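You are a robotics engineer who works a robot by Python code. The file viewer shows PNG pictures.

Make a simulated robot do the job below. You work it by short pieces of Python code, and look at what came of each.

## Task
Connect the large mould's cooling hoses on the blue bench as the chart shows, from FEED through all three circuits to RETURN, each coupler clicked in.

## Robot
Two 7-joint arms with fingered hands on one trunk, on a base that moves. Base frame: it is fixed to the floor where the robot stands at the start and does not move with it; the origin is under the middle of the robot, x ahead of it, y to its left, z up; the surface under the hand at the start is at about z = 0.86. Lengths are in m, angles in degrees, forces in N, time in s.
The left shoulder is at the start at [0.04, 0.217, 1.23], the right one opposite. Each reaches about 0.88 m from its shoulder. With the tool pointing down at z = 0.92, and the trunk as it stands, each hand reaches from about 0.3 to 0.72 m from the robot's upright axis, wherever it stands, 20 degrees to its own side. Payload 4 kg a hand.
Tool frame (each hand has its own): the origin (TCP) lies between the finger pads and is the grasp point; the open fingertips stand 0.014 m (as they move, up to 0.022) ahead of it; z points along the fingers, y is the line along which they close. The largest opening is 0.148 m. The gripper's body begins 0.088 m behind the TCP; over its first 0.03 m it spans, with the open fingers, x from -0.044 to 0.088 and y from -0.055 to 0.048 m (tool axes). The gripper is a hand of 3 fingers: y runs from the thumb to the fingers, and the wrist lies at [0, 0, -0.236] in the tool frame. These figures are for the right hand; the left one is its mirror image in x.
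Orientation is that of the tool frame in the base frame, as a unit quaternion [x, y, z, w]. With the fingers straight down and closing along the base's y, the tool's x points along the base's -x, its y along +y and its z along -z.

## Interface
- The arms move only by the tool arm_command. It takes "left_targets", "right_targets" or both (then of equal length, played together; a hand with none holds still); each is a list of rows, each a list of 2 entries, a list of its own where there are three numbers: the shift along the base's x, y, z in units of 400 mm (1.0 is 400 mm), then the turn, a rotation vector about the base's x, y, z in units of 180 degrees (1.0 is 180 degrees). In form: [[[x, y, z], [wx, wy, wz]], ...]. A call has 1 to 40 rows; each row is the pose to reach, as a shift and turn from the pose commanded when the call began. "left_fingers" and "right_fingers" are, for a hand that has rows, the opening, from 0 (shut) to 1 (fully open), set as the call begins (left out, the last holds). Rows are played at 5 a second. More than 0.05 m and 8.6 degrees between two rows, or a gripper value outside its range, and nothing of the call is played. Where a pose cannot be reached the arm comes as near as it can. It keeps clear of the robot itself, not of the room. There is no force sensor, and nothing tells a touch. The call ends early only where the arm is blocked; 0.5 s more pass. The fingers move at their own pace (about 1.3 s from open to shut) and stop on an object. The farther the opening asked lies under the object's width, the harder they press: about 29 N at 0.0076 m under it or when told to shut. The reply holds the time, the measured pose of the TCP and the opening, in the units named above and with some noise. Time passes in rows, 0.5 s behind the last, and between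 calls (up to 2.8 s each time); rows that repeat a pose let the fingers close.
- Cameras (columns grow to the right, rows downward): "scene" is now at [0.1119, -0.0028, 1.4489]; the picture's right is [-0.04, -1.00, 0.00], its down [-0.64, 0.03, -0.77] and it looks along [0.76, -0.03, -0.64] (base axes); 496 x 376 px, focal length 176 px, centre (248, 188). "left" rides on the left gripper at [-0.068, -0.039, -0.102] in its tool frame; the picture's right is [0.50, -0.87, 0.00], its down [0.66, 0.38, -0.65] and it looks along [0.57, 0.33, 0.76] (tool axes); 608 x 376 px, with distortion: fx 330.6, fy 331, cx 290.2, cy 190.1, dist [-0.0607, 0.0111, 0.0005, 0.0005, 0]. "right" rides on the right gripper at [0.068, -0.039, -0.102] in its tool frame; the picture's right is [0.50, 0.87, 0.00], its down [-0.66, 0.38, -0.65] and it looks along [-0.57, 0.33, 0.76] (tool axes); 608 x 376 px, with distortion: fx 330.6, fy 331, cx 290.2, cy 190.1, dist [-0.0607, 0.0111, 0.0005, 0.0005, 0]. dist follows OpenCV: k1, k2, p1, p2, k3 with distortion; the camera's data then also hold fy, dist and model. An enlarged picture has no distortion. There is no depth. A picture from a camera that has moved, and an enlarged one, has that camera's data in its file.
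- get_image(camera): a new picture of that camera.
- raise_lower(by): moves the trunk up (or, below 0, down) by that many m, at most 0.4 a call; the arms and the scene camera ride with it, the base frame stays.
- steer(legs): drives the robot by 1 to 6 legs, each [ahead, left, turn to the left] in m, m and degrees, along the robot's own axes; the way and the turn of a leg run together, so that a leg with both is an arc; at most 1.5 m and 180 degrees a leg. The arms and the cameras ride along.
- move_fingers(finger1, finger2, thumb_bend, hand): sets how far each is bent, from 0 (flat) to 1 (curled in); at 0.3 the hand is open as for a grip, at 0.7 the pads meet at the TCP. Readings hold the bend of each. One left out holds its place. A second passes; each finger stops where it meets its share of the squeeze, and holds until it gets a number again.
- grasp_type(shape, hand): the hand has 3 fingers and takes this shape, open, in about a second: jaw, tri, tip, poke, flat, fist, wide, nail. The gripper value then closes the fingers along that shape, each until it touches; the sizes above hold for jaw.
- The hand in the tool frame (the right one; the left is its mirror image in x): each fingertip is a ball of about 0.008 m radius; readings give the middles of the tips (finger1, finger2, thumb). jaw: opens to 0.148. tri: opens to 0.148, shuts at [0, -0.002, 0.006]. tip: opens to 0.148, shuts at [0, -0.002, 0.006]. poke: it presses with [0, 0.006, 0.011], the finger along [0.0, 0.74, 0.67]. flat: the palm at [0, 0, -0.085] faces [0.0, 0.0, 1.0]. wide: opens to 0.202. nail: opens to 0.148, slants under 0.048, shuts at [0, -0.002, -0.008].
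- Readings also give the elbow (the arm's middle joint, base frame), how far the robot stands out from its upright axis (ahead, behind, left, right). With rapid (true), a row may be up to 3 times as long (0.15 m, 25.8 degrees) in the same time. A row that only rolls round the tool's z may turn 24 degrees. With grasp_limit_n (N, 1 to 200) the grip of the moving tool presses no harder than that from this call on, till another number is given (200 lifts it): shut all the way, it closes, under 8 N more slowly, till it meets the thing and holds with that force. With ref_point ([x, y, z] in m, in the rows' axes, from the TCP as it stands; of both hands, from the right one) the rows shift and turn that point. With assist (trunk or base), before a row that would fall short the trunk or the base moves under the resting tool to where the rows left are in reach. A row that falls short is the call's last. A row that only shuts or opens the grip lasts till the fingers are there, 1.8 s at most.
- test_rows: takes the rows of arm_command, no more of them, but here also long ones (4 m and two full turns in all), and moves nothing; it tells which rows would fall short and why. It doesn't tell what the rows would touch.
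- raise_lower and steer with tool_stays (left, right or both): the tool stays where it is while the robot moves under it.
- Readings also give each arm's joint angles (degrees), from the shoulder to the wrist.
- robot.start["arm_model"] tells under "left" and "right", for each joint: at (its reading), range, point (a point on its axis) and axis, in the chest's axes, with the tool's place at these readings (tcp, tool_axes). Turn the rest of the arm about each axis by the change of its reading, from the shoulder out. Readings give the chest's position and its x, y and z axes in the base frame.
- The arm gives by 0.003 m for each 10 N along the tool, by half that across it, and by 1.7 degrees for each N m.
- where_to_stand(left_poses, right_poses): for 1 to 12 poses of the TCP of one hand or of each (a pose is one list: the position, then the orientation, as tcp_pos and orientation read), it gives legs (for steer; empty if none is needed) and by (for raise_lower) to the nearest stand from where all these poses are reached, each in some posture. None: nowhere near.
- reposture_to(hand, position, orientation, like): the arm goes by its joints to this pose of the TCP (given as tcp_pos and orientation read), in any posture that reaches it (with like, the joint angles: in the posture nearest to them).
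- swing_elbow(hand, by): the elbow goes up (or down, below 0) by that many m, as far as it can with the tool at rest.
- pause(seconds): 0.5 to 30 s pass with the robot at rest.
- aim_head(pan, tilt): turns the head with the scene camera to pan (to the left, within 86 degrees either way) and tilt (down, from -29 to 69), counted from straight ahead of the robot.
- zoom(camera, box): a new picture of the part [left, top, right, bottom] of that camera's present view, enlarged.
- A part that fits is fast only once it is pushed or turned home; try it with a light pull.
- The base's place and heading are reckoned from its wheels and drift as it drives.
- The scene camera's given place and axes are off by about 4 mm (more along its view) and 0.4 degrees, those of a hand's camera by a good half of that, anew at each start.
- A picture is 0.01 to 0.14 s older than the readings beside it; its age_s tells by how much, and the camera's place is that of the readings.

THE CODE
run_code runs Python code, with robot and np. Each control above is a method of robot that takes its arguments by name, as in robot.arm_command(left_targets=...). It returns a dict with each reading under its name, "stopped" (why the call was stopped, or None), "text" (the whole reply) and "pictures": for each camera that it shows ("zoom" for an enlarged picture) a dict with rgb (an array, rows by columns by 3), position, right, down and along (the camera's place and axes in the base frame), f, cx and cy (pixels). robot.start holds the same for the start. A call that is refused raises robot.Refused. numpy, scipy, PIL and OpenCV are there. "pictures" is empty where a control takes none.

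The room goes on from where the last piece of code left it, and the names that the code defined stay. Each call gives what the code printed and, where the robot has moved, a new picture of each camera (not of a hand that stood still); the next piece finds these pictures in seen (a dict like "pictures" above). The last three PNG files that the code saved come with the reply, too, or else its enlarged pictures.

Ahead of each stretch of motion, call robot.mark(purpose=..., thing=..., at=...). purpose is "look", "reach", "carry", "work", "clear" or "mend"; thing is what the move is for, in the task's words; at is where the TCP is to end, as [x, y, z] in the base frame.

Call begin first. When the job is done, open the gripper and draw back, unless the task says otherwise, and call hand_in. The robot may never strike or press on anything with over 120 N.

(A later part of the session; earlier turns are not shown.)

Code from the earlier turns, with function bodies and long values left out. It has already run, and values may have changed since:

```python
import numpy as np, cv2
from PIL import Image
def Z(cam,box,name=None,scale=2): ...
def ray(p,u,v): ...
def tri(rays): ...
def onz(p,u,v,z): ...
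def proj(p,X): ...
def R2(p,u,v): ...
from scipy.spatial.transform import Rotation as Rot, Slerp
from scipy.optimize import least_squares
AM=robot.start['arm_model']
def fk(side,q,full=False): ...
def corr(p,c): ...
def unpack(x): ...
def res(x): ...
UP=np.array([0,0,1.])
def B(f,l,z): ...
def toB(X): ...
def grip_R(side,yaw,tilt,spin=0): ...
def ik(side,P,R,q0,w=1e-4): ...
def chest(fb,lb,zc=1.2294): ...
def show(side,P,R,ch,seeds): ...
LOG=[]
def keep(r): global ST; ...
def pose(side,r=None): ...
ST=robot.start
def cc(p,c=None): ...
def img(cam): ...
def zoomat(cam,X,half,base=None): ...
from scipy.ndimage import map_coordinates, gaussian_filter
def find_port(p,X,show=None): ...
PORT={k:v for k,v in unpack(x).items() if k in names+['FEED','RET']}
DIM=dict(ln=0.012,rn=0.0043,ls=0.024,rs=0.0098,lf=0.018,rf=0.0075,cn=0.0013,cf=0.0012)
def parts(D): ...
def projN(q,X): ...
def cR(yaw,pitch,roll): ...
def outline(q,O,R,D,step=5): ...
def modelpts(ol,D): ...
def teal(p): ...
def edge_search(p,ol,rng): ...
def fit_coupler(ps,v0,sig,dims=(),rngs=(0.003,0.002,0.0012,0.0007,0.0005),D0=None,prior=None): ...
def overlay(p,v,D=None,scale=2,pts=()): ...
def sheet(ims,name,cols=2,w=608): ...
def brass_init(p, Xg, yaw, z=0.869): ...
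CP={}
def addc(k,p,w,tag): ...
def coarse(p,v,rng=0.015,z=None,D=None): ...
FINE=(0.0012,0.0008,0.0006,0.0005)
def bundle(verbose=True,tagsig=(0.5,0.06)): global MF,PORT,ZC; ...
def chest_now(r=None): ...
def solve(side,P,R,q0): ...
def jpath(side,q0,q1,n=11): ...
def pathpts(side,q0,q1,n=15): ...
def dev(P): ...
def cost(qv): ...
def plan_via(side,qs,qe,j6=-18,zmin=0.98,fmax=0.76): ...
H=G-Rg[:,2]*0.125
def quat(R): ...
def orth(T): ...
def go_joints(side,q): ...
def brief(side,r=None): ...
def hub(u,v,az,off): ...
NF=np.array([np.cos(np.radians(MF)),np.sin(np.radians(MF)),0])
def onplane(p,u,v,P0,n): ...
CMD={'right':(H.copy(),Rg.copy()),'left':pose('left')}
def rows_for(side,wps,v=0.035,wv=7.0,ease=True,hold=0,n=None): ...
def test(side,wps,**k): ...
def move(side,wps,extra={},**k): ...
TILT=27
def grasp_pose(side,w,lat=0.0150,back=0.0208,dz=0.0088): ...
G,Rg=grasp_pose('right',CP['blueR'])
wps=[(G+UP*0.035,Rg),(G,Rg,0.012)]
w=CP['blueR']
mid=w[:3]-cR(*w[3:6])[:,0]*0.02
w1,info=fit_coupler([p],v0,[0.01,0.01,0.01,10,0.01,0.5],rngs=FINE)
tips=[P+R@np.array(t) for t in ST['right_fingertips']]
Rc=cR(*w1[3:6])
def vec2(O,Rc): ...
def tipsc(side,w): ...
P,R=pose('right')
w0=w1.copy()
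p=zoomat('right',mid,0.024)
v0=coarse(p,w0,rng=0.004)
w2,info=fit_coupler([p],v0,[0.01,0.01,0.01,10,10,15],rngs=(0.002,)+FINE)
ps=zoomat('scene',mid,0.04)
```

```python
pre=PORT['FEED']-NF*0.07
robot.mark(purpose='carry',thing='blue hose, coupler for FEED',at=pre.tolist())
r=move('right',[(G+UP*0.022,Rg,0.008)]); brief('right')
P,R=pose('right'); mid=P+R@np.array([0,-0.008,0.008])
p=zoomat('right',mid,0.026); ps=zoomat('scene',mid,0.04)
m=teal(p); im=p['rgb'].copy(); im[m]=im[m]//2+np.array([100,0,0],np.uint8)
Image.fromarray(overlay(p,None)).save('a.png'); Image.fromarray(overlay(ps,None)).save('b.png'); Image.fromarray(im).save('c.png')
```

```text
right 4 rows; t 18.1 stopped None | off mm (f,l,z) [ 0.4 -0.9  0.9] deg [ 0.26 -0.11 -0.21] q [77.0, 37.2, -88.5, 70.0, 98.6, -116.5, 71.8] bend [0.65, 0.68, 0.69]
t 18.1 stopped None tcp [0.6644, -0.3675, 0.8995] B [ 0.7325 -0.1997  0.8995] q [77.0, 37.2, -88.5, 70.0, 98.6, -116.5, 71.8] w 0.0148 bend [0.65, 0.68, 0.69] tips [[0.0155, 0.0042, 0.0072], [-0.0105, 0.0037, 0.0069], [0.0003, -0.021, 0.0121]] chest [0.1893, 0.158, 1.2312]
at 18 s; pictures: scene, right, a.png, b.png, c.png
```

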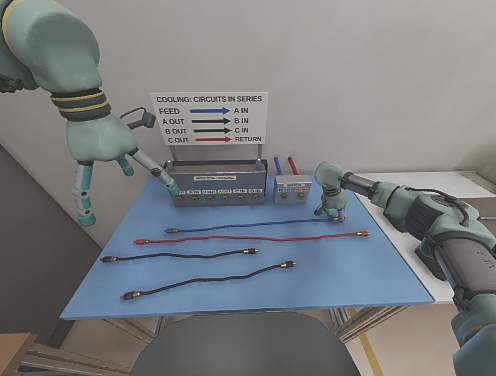

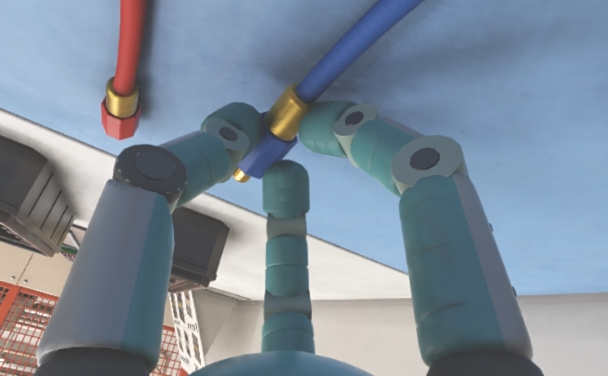

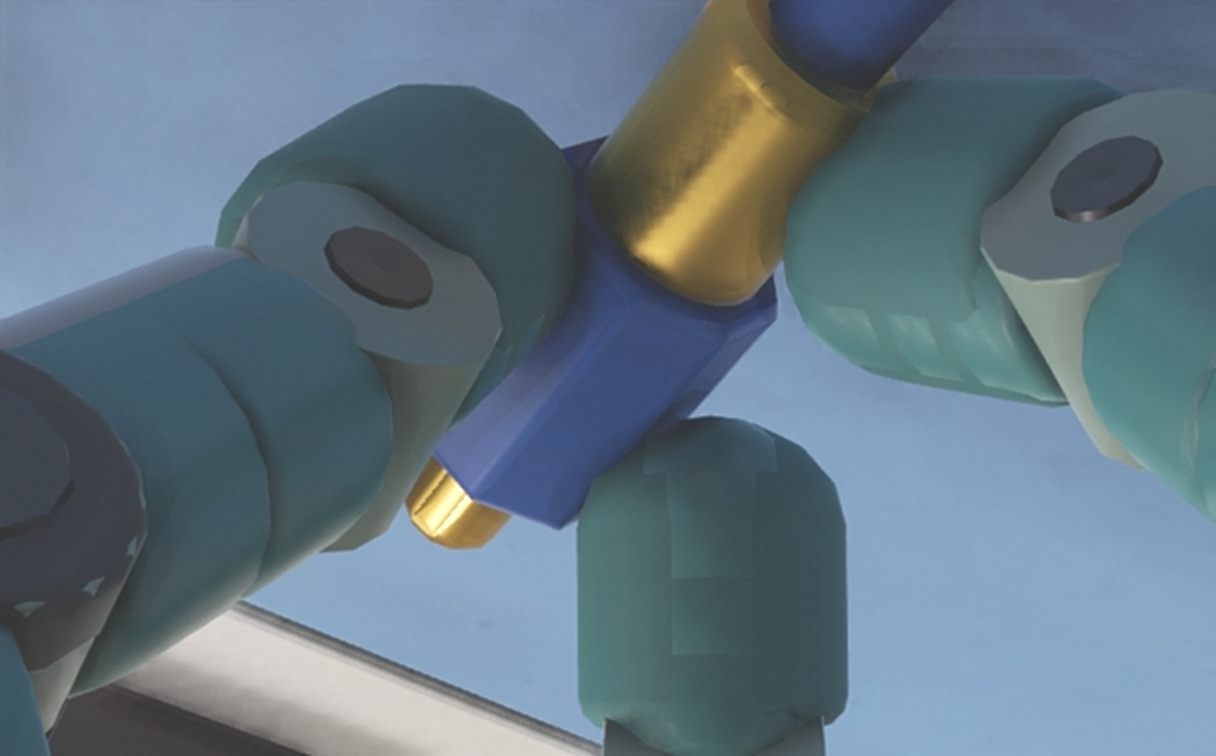

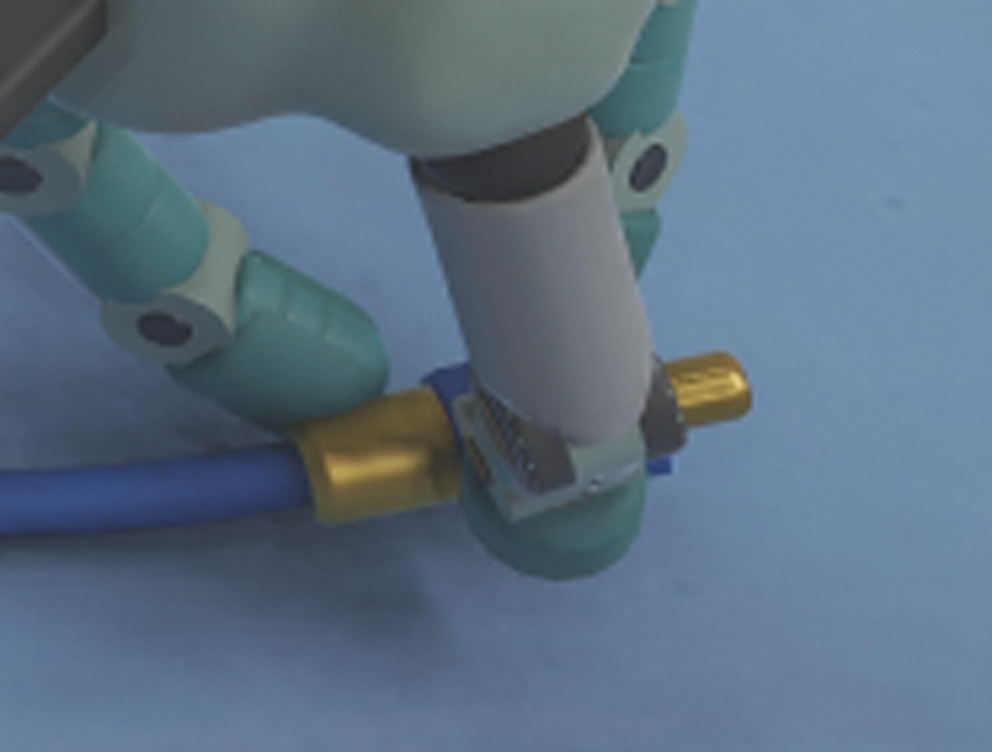

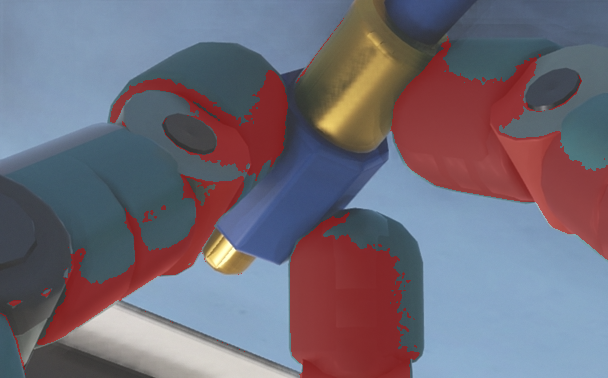

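```python
def teal(p):
    g=gaussian_filter(p['rgb'].astype(float),(1,1,0)); R_,G_,B_=g[...,0],g[...,1],g[...,2]
    m=((G_-R_>4)&(B_-G_<0.7*(G_-R_))&(B_>R_-8)).astype(np.uint8)
    m=cv2.morphologyEx(m,cv2.MORPH_OPEN,np.ones((7,7),np.uint8))
    return cv2.dilate(m,np.ones((7,7),np.uint8))>0
def score(p,w):
    q=cc(p); s=q['f']/((w[:3]-q['position'])@q['along'])
    ol=outline(q,w[:3],cR(*w[3:6]),DIM,step=max(2,s*0.0005)); T_,ok=edge_search(p,ol,4)
    d=np.linalg.norm(T_-ol[:,4:6],axis=1); return float((ok*np.exp(-0.5*(d/1.2)**2)).sum())
def multifit(ps,w0,yaws=(0,),pitches=(0,),rolls=(0,),rng=0.005,sig=(0.01,0.01,0.01,10,10,20),top=3):
    out=[]; mid=w0[:3]-cR(*w0[3:6])[:,0]*0.02
    for dy in yaws:
        for dp in pitches:
            for dr in rolls:
                v=np.array(w0[:6],float)+[0,0,0,dy,dp,dr]; v[:3]=mid+cR(*v[3:6])[:,0]*0.02
                v=coarse(ps[0],v,rng=rng); w,info=fit_coupler(ps,v,sig,rngs=(0.002,0.0012,0.0008,0.0005))
                out.append((sum(score(p,w) for p in ps),w,info))
    out.sort(key=lambda t:-t[0])
    for o in out[:top]: print(round(o[0],1),o[1],o[2]['n'],round(o[2]['med'],2),round(o[2]['inl'],2),'sd',o[2]['sd'])
    return out[0][1]
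p=zoomat('right',mid,0.03); p['mask']=teal(p)
w0=w1.copy(); w0[:3]+=R[:,1]*0.005+UP*0.022
import time; t0=time.time()
w3=multifit([p],w0,yaws=(-5,5),pitches=(10,22),rolls=(-15,0,15)); print(time.time()-t0)
print(tipsc('right',w3)); Image.fromarray(overlay(p,w3)).save('a.png'); Image.fromarray(overlay(ps,w3)).save('b.png')
```

```text
144.6 [   0.6503   -0.3871    0.8893 -107.178    20.8016   -8.8388] 119 0.16 0.94 sd [0.0001 0.0007 0.0003 0.2449 0.4844 2.2939]
144.3 [   0.6503   -0.3872    0.8893 -107.2505   21.0109   -8.6535] 120 0.15 0.92 sd [0.0001 0.0007 0.0003 0.2386 0.5029 2.3537]
144.0 [   0.6503   -0.3872    0.8892 -107.2552   20.9146   -8.231 ] 120 0.14 0.94 sd [0.0001 0.0007 0.0003 0.2417 0.5058 2.3509]
10.875708818435669
[array([-32.7,   9.5,  10.6]), array([-6.9, 10.4, 13.8]), array([-15.2, -13.4,   3. ])]
at 18 s; pictures: a.png, b.png
```

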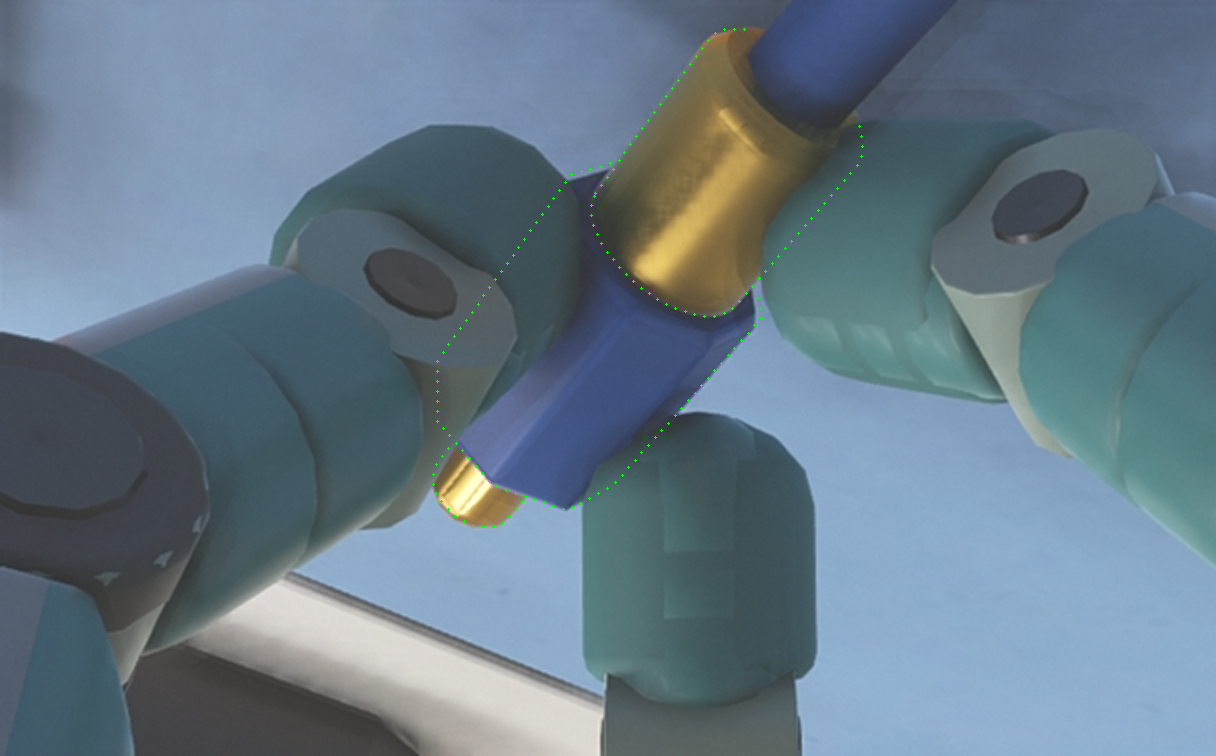

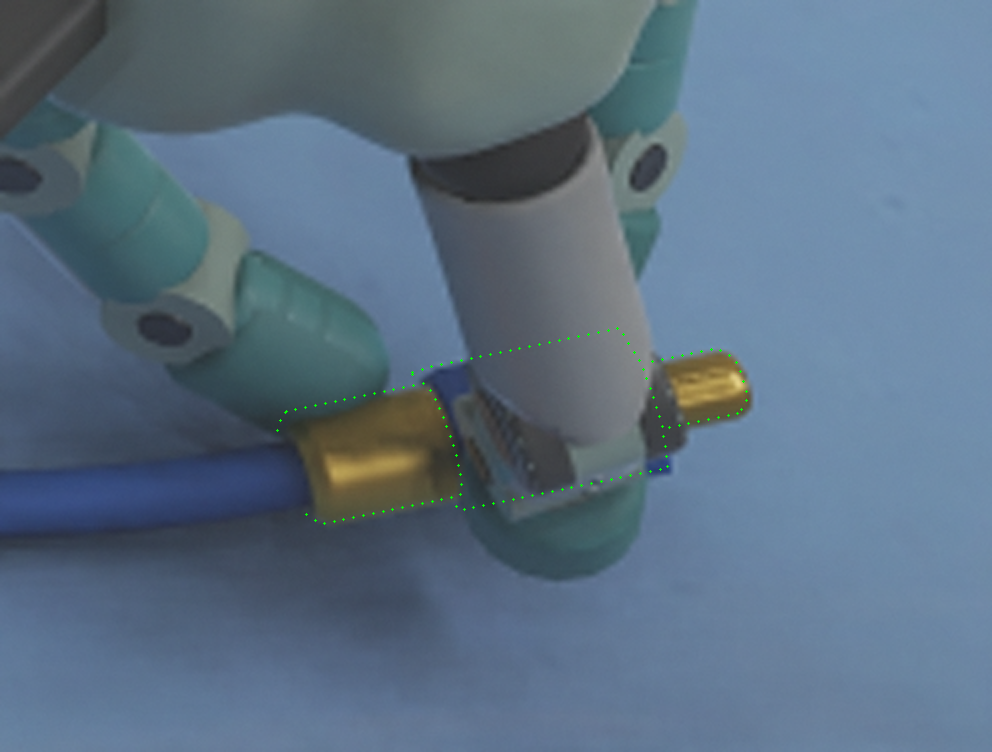

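```python
def pen_R(side,yaw,tilt,var=0):
    a=np.array([np.cos(np.radians(yaw)),np.sin(np.radians(yaw)),0]);t=np.radians(tilt)
    z=-UP*np.cos(t)+a*np.sin(t); y=-(a*np.cos(t)+UP*np.sin(t))
    R=np.c_[np.cross(y,z),y,z]
    if var: R=R@Rot.from_rotvec([0,0,np.radians(-120 if side=='right' else 120)]).as_matrix()
    return R
def sols(side,P,R,j3s=(-100,-75,-50)):
    out=[]; C,CR=chest_now(); rg=np.array(AM[side]['range'])
    for br in ((-120,90),(90,-100)):
        o=[]
        for j3 in j3s:
            best=None
            for j7 in (-100,0,100):
                q0=np.array([60,30,j3,90,br[0],br[1],j7],float)
                def f(q):
                    p,T_=fk(side,q); return np.r_[p-CR.T@(P-C),0.2*Rot.from_matrix(T_@(CR.T@R).T).as_rotvec(),0.002*(q[2]-j3)]
                s=least_squares(f,q0,bounds=(rg[:,0],rg[:,1]),max_nfev=25)
                if np.linalg.norm(s.fun[:6])<0.002 and s.x[5]*br[1]>0: best=s.x; break
            if best is not None: o.append(best.round().astype(int).tolist())
        out.append(o)
    return out
for k in ['blueR','redR','k1R','k2R','blueL','redL','k1L','k2L']:
    w=CP[k]; P=w[:3]-cR(*w[3:6])[:,0]*0.017+UP*0.011
    for side in ('right','left'):
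        if (side=='left' and k in('blueR','redR')): continue
        o=sols(side,P,pen_R(side,w[3],46),j3s=(-95,-65)); print(k,side,o)
for k in PORT:
    for side in ('right','left'):
        o=sols(side,PORT[k]-NF*0.017+UP*0.011,pen_R(side,MF,46),j3s=(-75,)); print(k,side,o)
P,R=pose('right'); ps=zoomat('scene',P-R[:,2]*0.2,0.17); C,CR=chest_now(); _,_,pts,axs=fk('right',ST['right_joint angles'],True)
Image.fromarray(overlay(ps,None,pts=[C+CR@t for t in pts[4:]])).save('a.png')
```

```text
blueR right [[], [[73, 31, -95, 69, 92, -129, -3], [58, 29, -65, 69, 80, -146, -5]]]
redR right [[], [[71, 45, -95, 85, 92, -130, 1], [54, 43, -65, 85, 86, -148, 1]]]
k1R right [[], []]
k1R left [[[65, 17, -95, 107, -142, 48, 5], [41, 13, -65, 107, -151, 75, -27]], [[65, 17, -95, 107, 63, -48, -150], [41, 13, -65, 107, 71, -75, -165]]]
k2R right [[], []]
k2R left [[[69, 33, -95, 101, -100, 41, -41], [49, 30, -65, 101, -119, 67, -51]], [[69, 33, -95, 101, 101, -41, 160], [49, 30, -65, 101, 97, -67, 165]]]
blueL right [[], []]
blueL left [[], [[73, 20, -95, 70, 110, -147, 22]]]
redL right [[], []]
redL left [[], [[71, 36, -95, 88, 107, -146, 22]]]
k1L right [[[63, -12, -95, 82, -125, 48, -19], [39, -16, -65, 82, -153, 81, -49]], [[63, -12, -95, 82, 80, -48, -172]]]
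k1L left [[], []]
k2L right [[], []]
k2L left [[], [[69, 52, -95, 102, 101, -142, 20]]]
COUT right [[], []]
COUT left [[], [[63, 46, -75, 97, 52, -70, -100]]]
AIN right [[], []]
AIN left [[], [[63, 38, -75, 98, 51, -79, -93]]]
BOUT right [[], [[65, -13, -75, 58, 43, -91, -82]]]
BOUT left [[], [[63, 30, -75, 96, 51, -87, -87]]]
AOUT right [[], [[64, -2, -75, 73, 46, -95, -80]]]
AOUT left [[], [[63, 21, -75, 92, 50, -92, -83]]]
CIN right [[], [[64, 9, -75, 83, 48, -96, -80]]]
CIN left [[], [[63, 11, -75, 85, 49, -96, -80]]]
BIN right [[], [[63, 18, -75, 90, 50, -93, -82]]]
BIN left [[], [[64, 1, -75, 75, 47, -96, -80]]]
FEED right [[], [[63, 36, -75, 97, 51, -81, -91]]]
FEED left [[], [[67, -23, -75, 43, 40, -84, -85]]]
RET right [[], [[63, 45, -75, 97, 52, -71, -99]]]
RET left [[], []]
at 18 s; pictures: a.png
```

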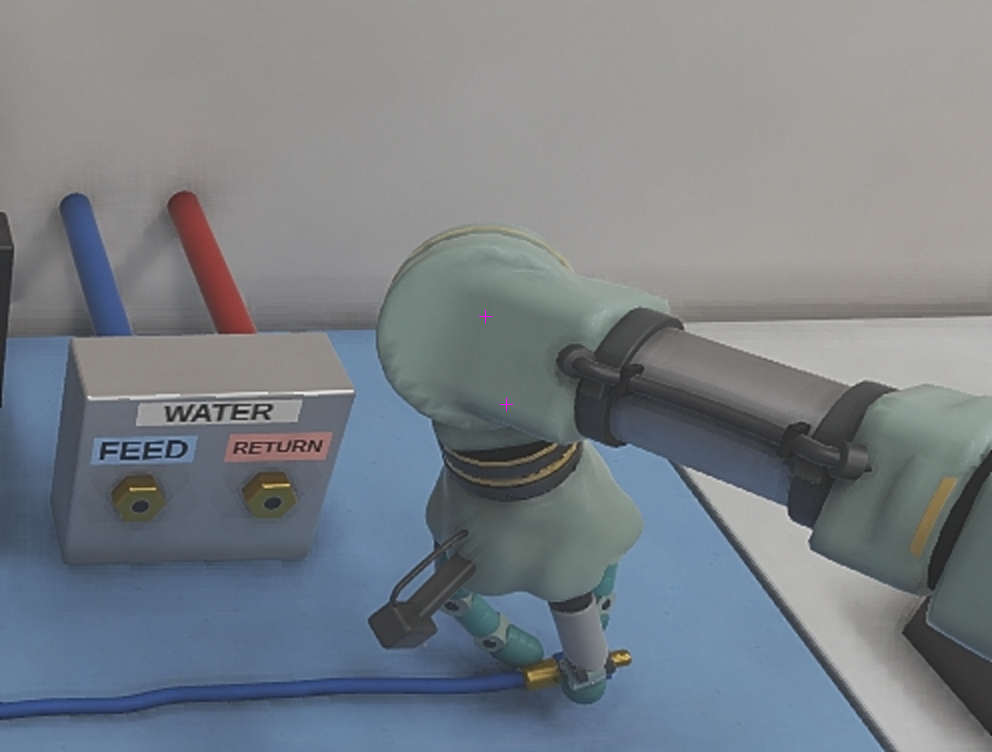

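```python
TILT=46
def pen_pose(side,w,var=0,s=0.019,h=-0.0005,tilt=None):
    # the middle between the pair's tips (y 0.012, z 0.006 in the tool) goes onto the coupler's axis, s behind the sleeve's front
    a_=np.array([np.cos(np.radians(w[3])),np.sin(np.radians(w[3])),0]); R0=pen_R(side,w[3],tilt or TILT)
    return np.r_[w[:2],ZC]-a_*s+UP*h-R0@np.array([0,0.012,0.006]),pen_R(side,w[3],tilt or TILT,var)
robot.mark(purpose='mend',thing='blue hose, coupler for FEED: set down to grip anew',at=(G+UP*0.003).tolist())
r=move('right',[(G+UP*0.003,Rg,0.008)])
r=keep(robot.move_fingers(finger1=0.61,finger2=0.61,thumb_bend=0.60,hand='right')); brief('right')
P,R=pose('right'); mid=P+R@np.array([0,-0.008,0.008])
p=zoomat('right',mid,0.03); p['mask']=teal(p)
w0=w1.copy(); w0[:3]+=R[:,1]*0.005
w4=multifit([p],w0,yaws=(-4,4),rolls=(0,),sig=(0.01,0.01,0.01,10,0.01,0.5)); print(tipsc('right',w4))
Image.fromarray(overlay(p,w4)).save('a.png')
```

```text
right 4 rows; t 19.4 stopped None | off mm (f,l,z) [ 0.8 -1.   5.6] deg [-0.16 -0.16 -0.27] q [75.5, 36.4, -88.3, 68.2, 96.3, -114.4, 70.4] bend [0.66, 0.69, 0.69]
t 20.9 stopped None tcp [0.6666, -0.365, 0.881] B [ 0.7341 -0.1967  0.881 ] q [75.2, 36.4, -88.3, 68.4, 96.2, -114.0, 70.4] w 0.0294 bend [0.65, 0.61, 0.59] tips [[0.0174, 0.0032, 0.0052], [-0.023, 0.0089, 0.0058], [0.0006, -0.0371, 0.0105]] chest [0.1879, 0.1594, 1.2298]
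206.2 [   0.6463   -0.3899    0.8668 -103.5187   -0.0002    0.0434] 172 0.39 0.94 sd [0.0001 0.0005 0.0003 0.1531 0.01   0.4714]
113.0 [   0.6466   -0.388     0.8677 -101.254    -0.0003    0.1484] 148 0.82 0.82 sd [0.0001 0.0007 0.0003 0.2476 0.01   0.4769]
[array([-42.2,  16.9,   1.7]), array([-6. , 23.2, 19.4]), array([-24.1, -23.1,   4.5])]
at 21 s; pictures: scene, right, a.png
```

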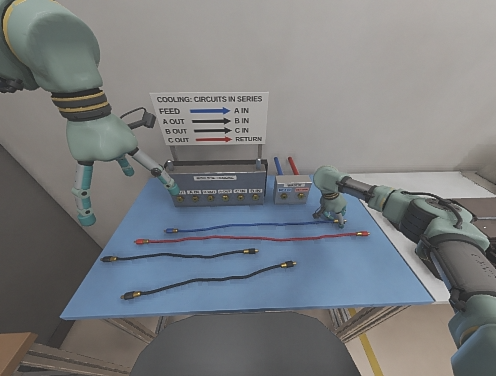

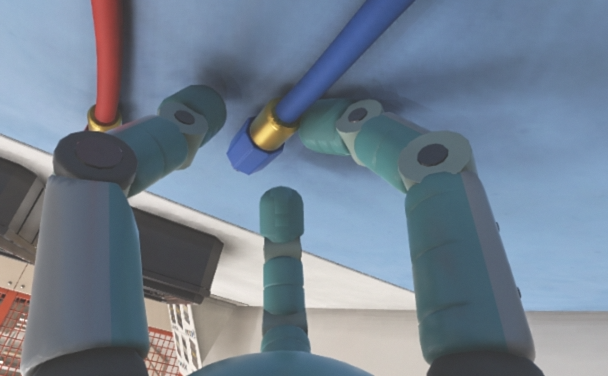

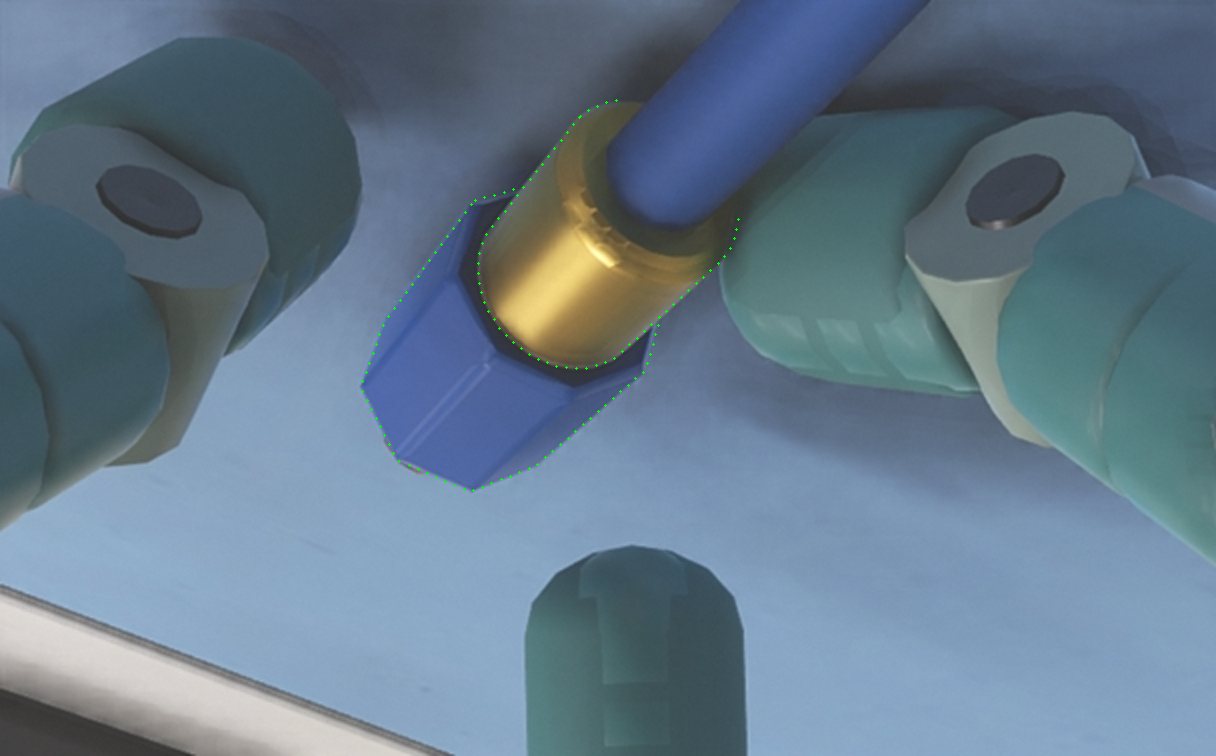

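```python
CP['blueR']=np.r_[w4[:2]+[0.0012,0.0],ZC,w4[3],0,0]
G,Rp=pen_pose('right',CP['blueR']); print(G,toB(G))
P0,R0=CMD['right']
wps=[(P0+UP*0.03,R0,0.02),(G+UP*0.035,Rp)]
test('right',wps,wv=8)
robot.mark(purpose='mend',thing='blue hose, coupler for FEED: grip anew',at=G.tolist())
r=move('right',wps,wv=8,extra=dict(right_fingers=0.37)); brief('right')
w=CP['blueR']; mid=w[:3]-cR(*w[3:6])[:,0]*0.015
p=zoomat('right',mid,0.032); p['mask']=teal(p)
w5=multifit([p],w,sig=(0.01,0.01,0.01,10,0.01,0.5)); print(w,tipsc('right',w5))
Image.fromarray(overlay(p,w5)).save('a.png')
```

```text
[ 0.651  -0.3753  0.8801] [ 0.7214 -0.2105  0.8801]
14 rows: every row is in reach
right fingertips at the last pose, as now bent (base frame): [[0.633, -0.373, 0.909], [0.674, -0.379, 0.904], [0.643, -0.407, 0.935]]
right 14 rows; t 24.2 stopped None | off mm (f,l,z) [0.  1.2 0. ] deg [-0.02 -0.13 -0.03] q [75.9, 32.8, -92.7, 72.1, 97.4, -135.7, 0.1] bend [0.55, 0.55, 0.55]
t 24.2 stopped None tcp [0.6513, -0.3742, 0.9151] B [ 0.7214 -0.2093  0.9151] q [75.9, 32.8, -92.7, 72.1, 97.4, -135.7, 0.1] w 0.0551 bend [0.55, 0.55, 0.55] tips [[0.0308, 0.0181, 0.0064], [-0.0311, 0.0167, 0.0057], [0.0002, -0.0353, 0.0058]] chest [0.1877, 0.1589, 1.2298]
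260.0 [   0.6479   -0.3912    0.8685 -103.9138    0.0001    0.0139] 207 0.07 0.98 sd [0.0001 0.0002 0.0003 0.1255 0.01   0.4907]
[   0.6475   -0.3899    0.8678 -103.5187    0.        0.    ] [array([-25.1, -31.6,  29.1]), array([-25.1,  30.3,  30.7]), array([11.4, -0.8, 68. ])]
at 24 s; pictures: scene, right, a.png
```

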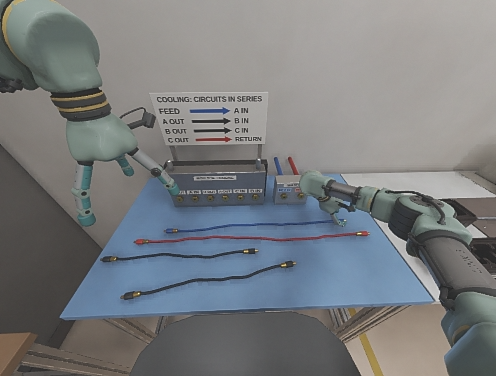

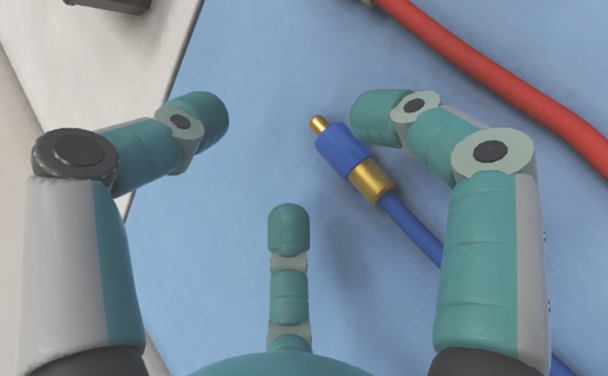

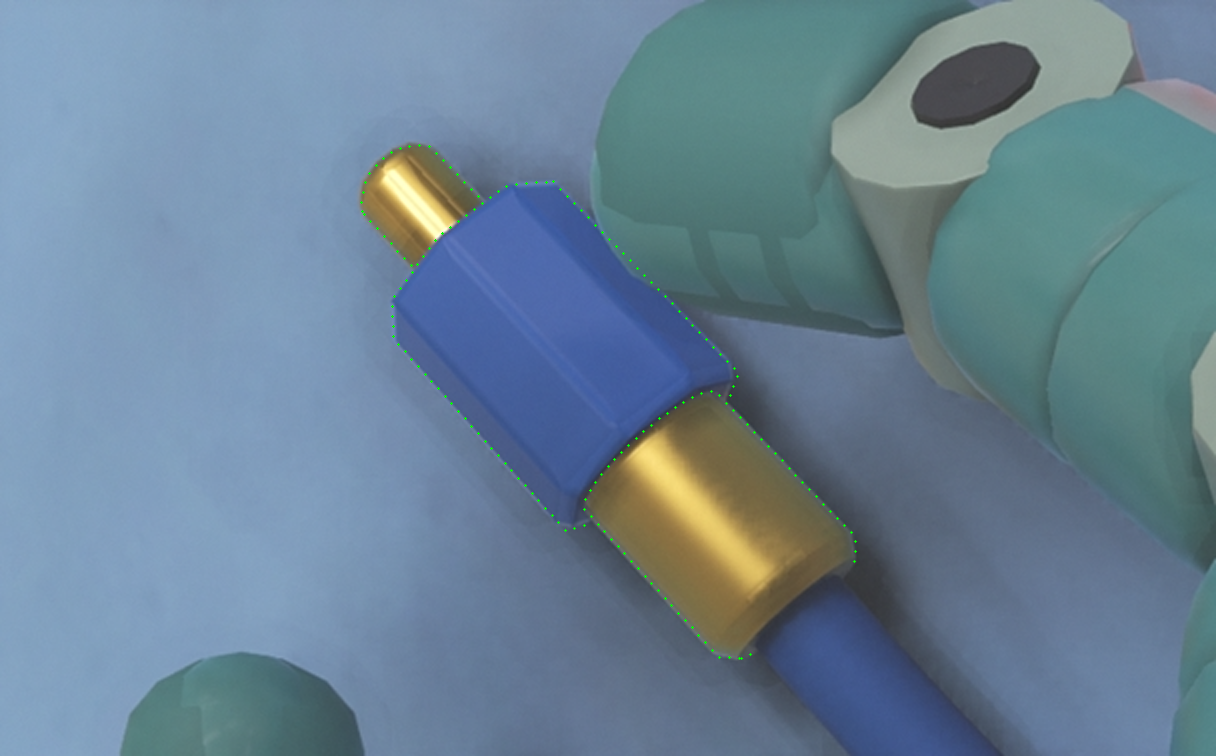

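```python
CP['blueR']=np.r_[w5[:2],ZC,w5[3],0,0]
G,Rp=pen_pose('right',CP['blueR'],s=0.0195)
robot.mark(purpose='mend',thing='blue hose, coupler for FEED: grip anew',at=G.tolist())
r=move('right',[(G,Rp,0.012)],extra=dict(right_fingers=0.22)); print(tipsc('right',w5))
tp=tipsc('right',w5)
if abs(tp[0][1]+tp[1][1])<5 and max(tp[0][2],tp[1][2])<3.5:
    r=keep(robot.move_fingers(finger1=0.72,finger2=0.72,thumb_bend=0.655,hand='right'))
brief('right')
p=zoomat('right',mid,0.032); p['mask']=teal(p)
w6=multifit([p],w5,sig=(0.01,0.01,0.01,10,10,10)); print(tipsc('right',w6))
Image.fromarray(overlay(p,w6)).save('a.png'); ps=zoomat('scene',mid,0.04); Image.fromarray(overlay(ps,w6)).save('b.png')
```

```text
right 4 rows; t 25.7 stopped None | off mm (f,l,z) [ 0.9 -1.2 -0.4] deg [-0.05  0.01 -0.2 ] q [72.2, 30.9, -92.0, 67.4, 91.4, -130.3, -3.5] bend [0.62, 0.62, 0.61]
[array([-17.8, -19.5,  -0.2]), array([-18. ,  20. ,  -1.4]), array([ 6.5,  0.6, 24.5])]
t 26.6 stopped None tcp [0.6519, -0.3761, 0.8797] B [ 0.7224 -0.211   0.8797] q [72.2, 30.8, -92.0, 67.2, 91.4, -130.1, -3.7] w 0.0149 bend [0.64, 0.64, 0.65] tips [[0.0151, 0.0081, 0.0074], [-0.0162, 0.008, 0.0076], [0.0003, -0.0165, 0.0067]] chest [0.1877, 0.159, 1.2298]
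160.4 [   0.6491   -0.3955    0.8686 -103.8102    0.462     0.0495] 130 0.46 0.96 sd [0.0002 0.0002 0.0003 0.3267 0.5496 2.1997]
[array([-19.8, -17. ,   0.3]), array([-19.4,  14.3,   0.2]), array([-3. , -2.3, 18.3])]
at 27 s; pictures: scene, right, a.png, b.png
```

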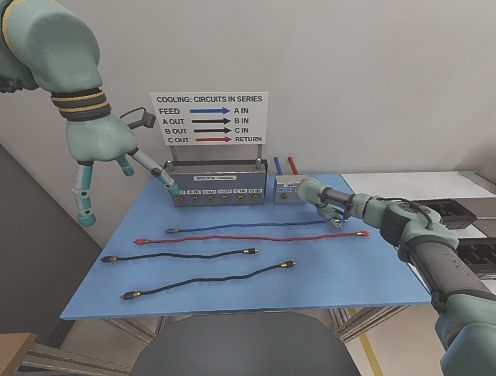

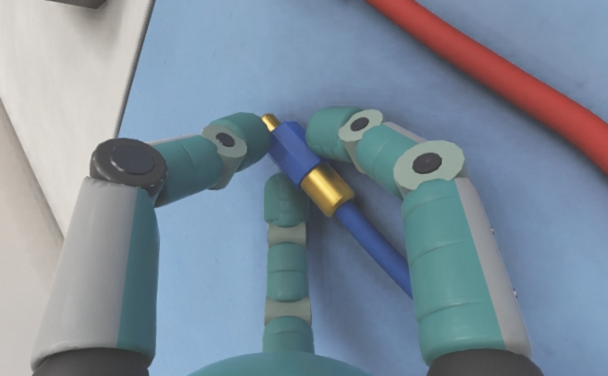

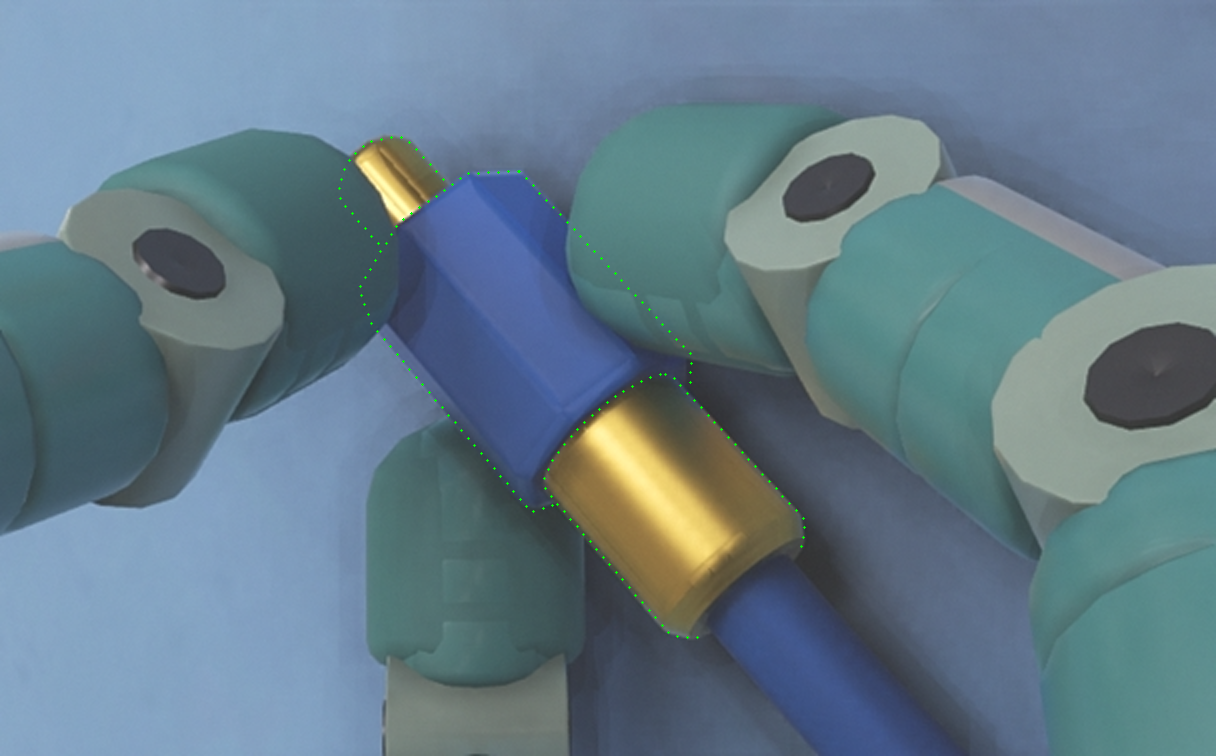

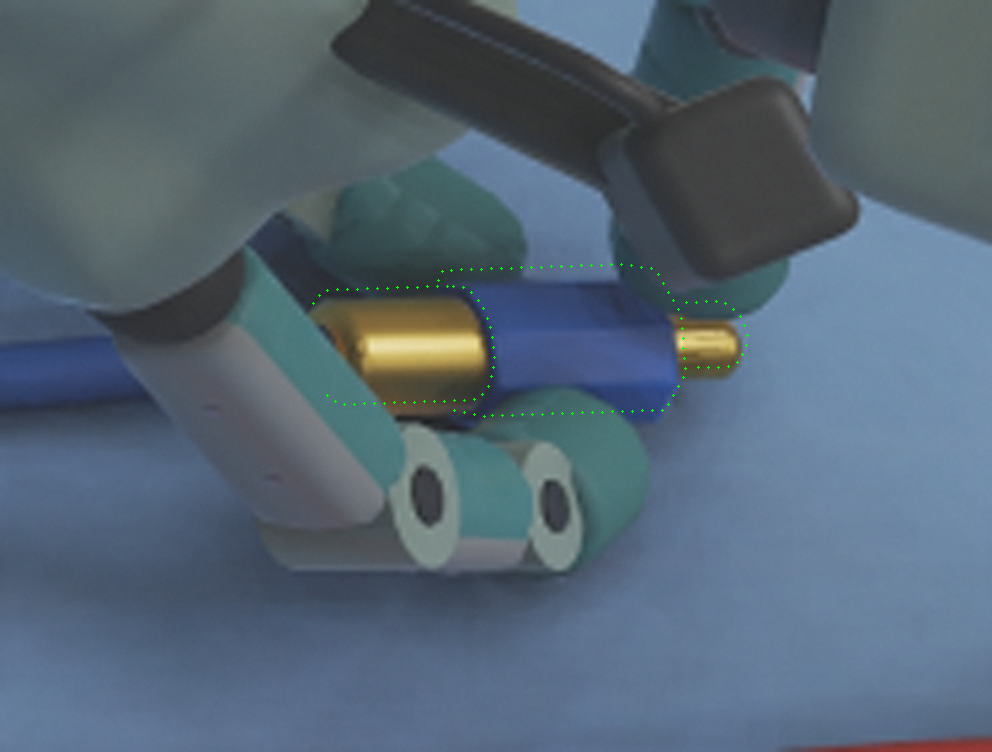

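```python
def inhand(side,w):
    P,R=pose(side); return R.T@(w[:3]-P),R.T@cR(*w[3:6])
def inworld(side,ih):
    P,R=pose(side); return vec2(P+R@ih[0],R@ih[1])
def held(side,ih,name='a.png',**k):
    w=inworld(side,ih); mid=w[:3]-cR(*w[3:6])[:,0]*0.013
    p=zoomat(side,mid,0.03); p['mask']=teal(p)
    w=multifit([p],w,sig=(0.01,0.01,0.01,10,10,10),top=1,**k); ih2=inhand(side,w)
    print('shift in hand mm',(ih[1].T@(ih2[0]-ih[0])*1e3).round(1),'turn (roll,-pitch,yaw)',np.degrees(Rot.from_matrix(ih[1].T@ih2[1]).as_rotvec()).round(1),'tips',tipsc(side,w))
    if name: Image.fromarray(overlay(p,w)).save(name)
    return w,ih2,p
IH=inhand('right',w6)
robot.mark(purpose='carry',thing='blue hose, coupler for FEED',at=(PORT['FEED']-NF*0.05+UP*0.011).tolist())
r=move('right',[(G+UP*0.04,Rp,0.015)]); brief('right')
w7,IH,p=held('right',IH,pitches=(0,10))
```

```text
right 4 rows; t 27.9 stopped None | off mm (f,l,z) [-0.2 -0.   0. ] deg [-0.04  0.05 -0.09] q [76.3, 32.8, -92.5, 71.7, 98.3, -136.6, 0.5] bend [0.66, 0.66, 0.65]
t 27.9 stopped None tcp [0.6514, -0.3762, 0.9201] B [ 0.722  -0.2112  0.9201] q [76.3, 32.8, -92.5, 71.7, 98.3, -136.6, 0.5] w 0.0129 bend [0.66, 0.66, 0.65] tips [[0.0128, 0.0077, 0.007], [-0.012, 0.0079, 0.0073], [0.0003, -0.0165, 0.0067]] chest [0.1877, 0.1589, 1.2298]
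27.7 [   0.644    -0.3909    0.9094 -109.1738    7.5641    0.1674] 22 0.27 0.95 sd [0.0049 0.0097 0.0087 4.7266 8.8391 9.9993]
shift in hand mm [-3.4 -5.6  0.4] turn (roll,-pitch,yaw) [-0.3 -7.1 -5.5] tips [array([-15.3, -10.6,   2.4]), array([-17.5,  14.1,   2.2]), array([ 2.3,  3.4, 17.8])]
at 28 s; pictures: scene, right, a.png
```

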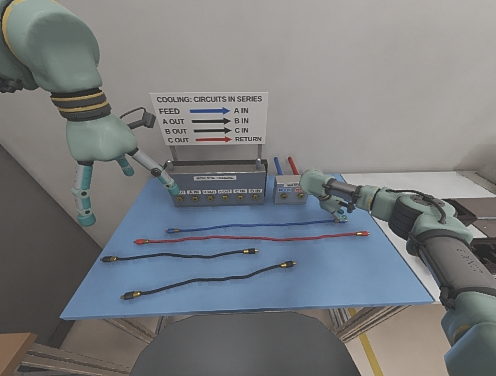

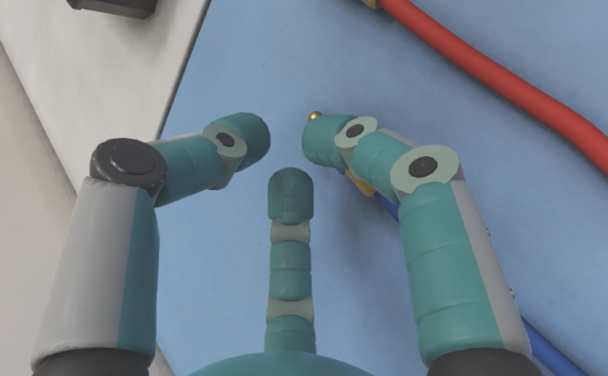

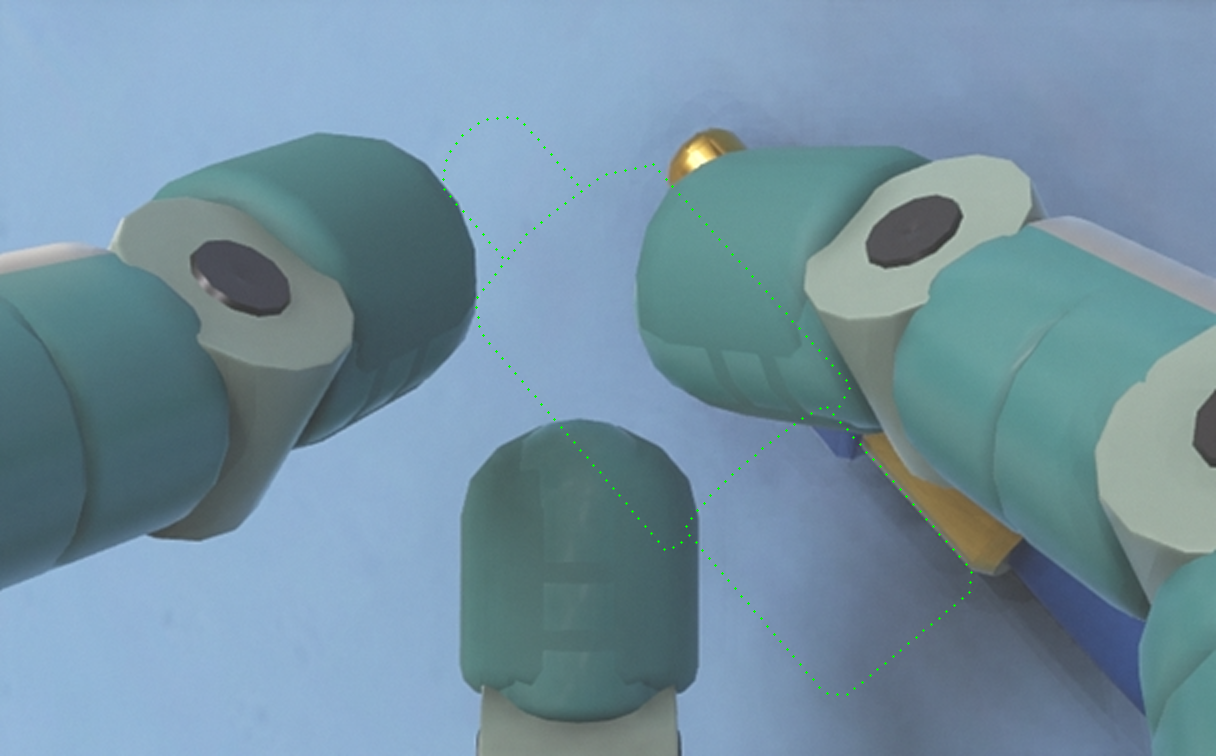

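```python
ps=zoomat('scene',mid,0.04); ps['mask']=teal(ps)
w8=multifit([ps],w6,sig=(0.01,0.01,1e-4,10,0.01,0.5)); print(w6)
p=zoomat('right',mid,0.035)
Image.fromarray(overlay(p,w6)).save('a.png'); Image.fromarray(overlay(ps,w6)).save('b.png')
for r in LOG[-3:]: print(r['text'][:90].replace('\n',' | '), [l for l in r['text'].split('\n') if ':' not in l])
```

```text
161.7 [   0.6473   -0.3962    0.8672 -104.8375    0.462     0.0395] 130 0.03 0.98 sd [0.0001 0.0001 0.0001 0.2524 0.01   0.4912]
[   0.6491   -0.3955    0.8686 -103.8102    0.462     0.0495]
time_s: 25.7 | left_tcp_pos: [0.6196, 0.28, 1.2175] | left_orientation: [0.12, 0.993, -0.001,  []
time_s: 26.6 | left_tcp_pos: [0.6197, 0.28, 1.2174] | left_orientation: [0.12, 0.993, -0.001,  []
time_s: 27.9 | left_tcp_pos: [0.6197, 0.2799, 1.2175] | left_orientation: [0.12, 0.993, -0.001 []
at 28 s; pictures: a.png, b.png
```

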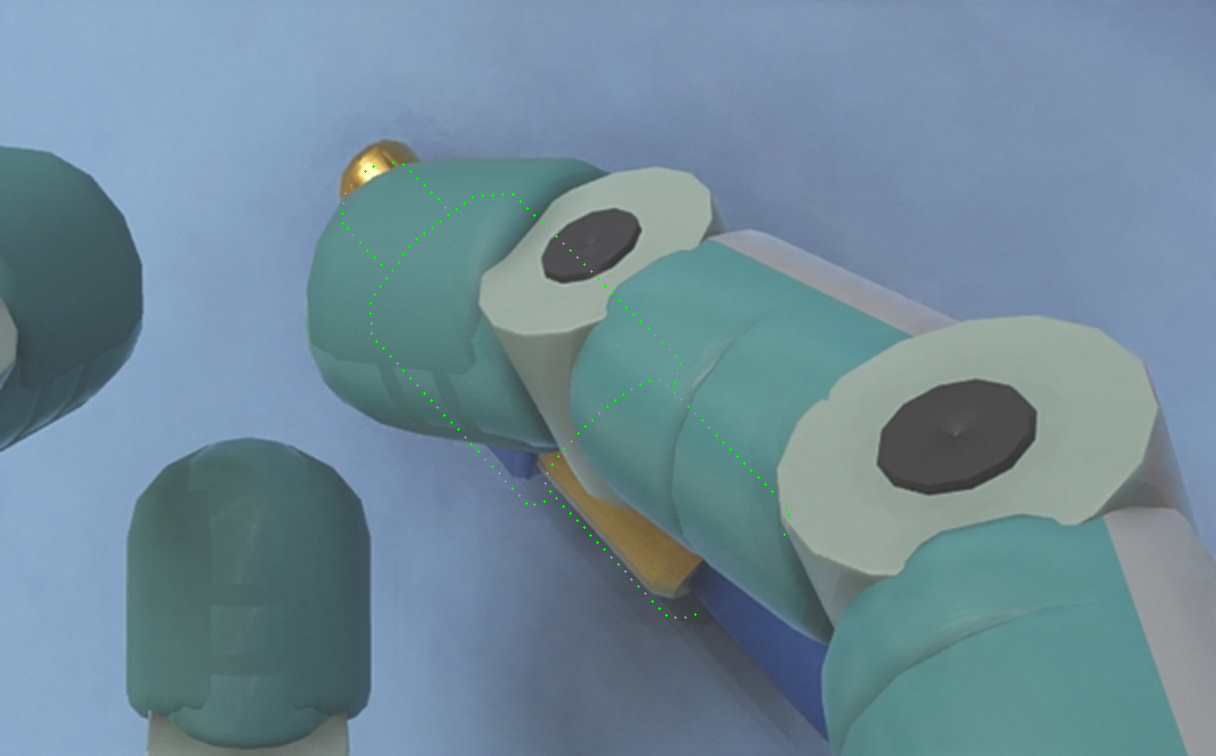

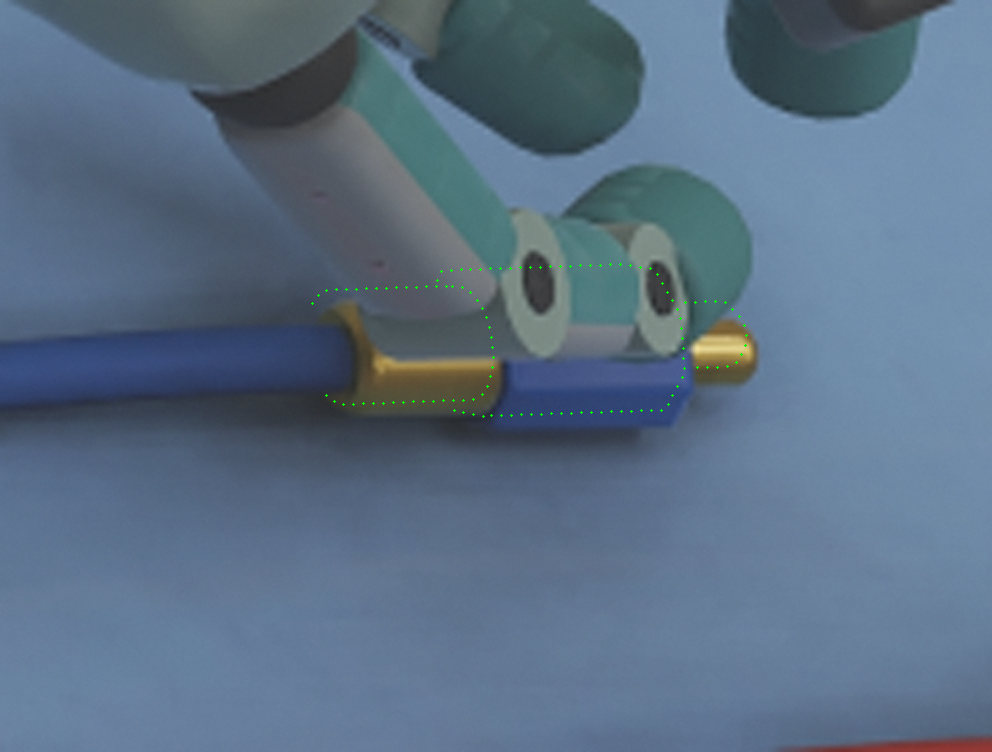

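```python
w9=np.r_[0.6485,-0.3968,ZC,-104.3,0,0]; CP['blueR']=w9
G,Rp=pen_pose('right',w9,s=0.018,h=-0.0007)
robot.mark(purpose='mend',thing='blue hose, coupler for FEED: grip anew',at=G.tolist())
r=move('right',[(G,Rp,0.011)],extra=dict(right_fingers=0.225)); tp=tipsc('right',w9); print(tp)
if abs(tp[0][1]+tp[1][1])<5 and max(tp[0][2],tp[1][2])<3.5:
    r=keep(robot.move_fingers(finger1=0.8,finger2=0.8,hand='right'))
brief('right')
mid=w9[:3]-cR(*w9[3:6])[:,0]*0.012
p=zoomat('right',mid,0.032); p['mask']=teal(p)
w6=multifit([p],w9,sig=(0.01,0.01,0.01,10,10,10),pitches=(0,-8,8)); print(tipsc('right',w6))
Image.fromarray(overlay(p,w6)).save('a.png'); ps=zoomat('scene',mid,0.04); Image.fromarray(overlay(ps,w6)).save('b.png')
```

```text
right 5 rows; t 29.2 stopped None | off mm (f,l,z) [-0.3 -1.2  0.5] deg [-0.03  0.11  0.15] q [72.0, 31.2, -91.4, 66.5, 90.2, -129.3, -5.3] bend [0.61, 0.62, 0.61]
[array([-16.8, -21.1,  -0.1]), array([-16.2,  20.8,   0.3]), array([ 7.7, -0.5, 25.9])]
t 30.4 stopped None tcp [0.6515, -0.3833, 0.8799] B [ 0.7237 -0.2181  0.8799] q [71.9, 31.2, -91.4, 66.4, 90.0, -129.1, -5.5] w 0.0206 bend [0.65, 0.65, 0.61] tips [[0.0162, 0.0086, 0.0064], [-0.0153, 0.008, 0.0063], [0.0003, -0.0237, 0.0055]] chest [0.1879, 0.1579, 1.2305]
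188.6 [   0.6496   -0.4003    0.8689 -103.788     1.1147   -0.0899] 155 0.37 0.95 sd [0.0001 0.0002 0.0003 0.2925 0.4433 2.0185]
187.9 [   0.6496   -0.4003    0.8689 -103.7602    1.0438    0.1988] 155 0.14 0.97 sd [0.0001 0.0002 0.0003 0.2984 0.455  1.9986]
187.7 [   0.6496   -0.4003    0.8689 -103.6406    0.7143   -0.829 ] 156 0.28 0.98 sd [0.0001 0.0002 0.0003 0.2958 0.456  1.9071]
[array([-18.4, -18.4,   0.7]), array([-17.9,  13.1,   1.2]), array([ 3.9, -2.6, 24.1])]
at 30 s; pictures: scene, right, a.png, b.png
```

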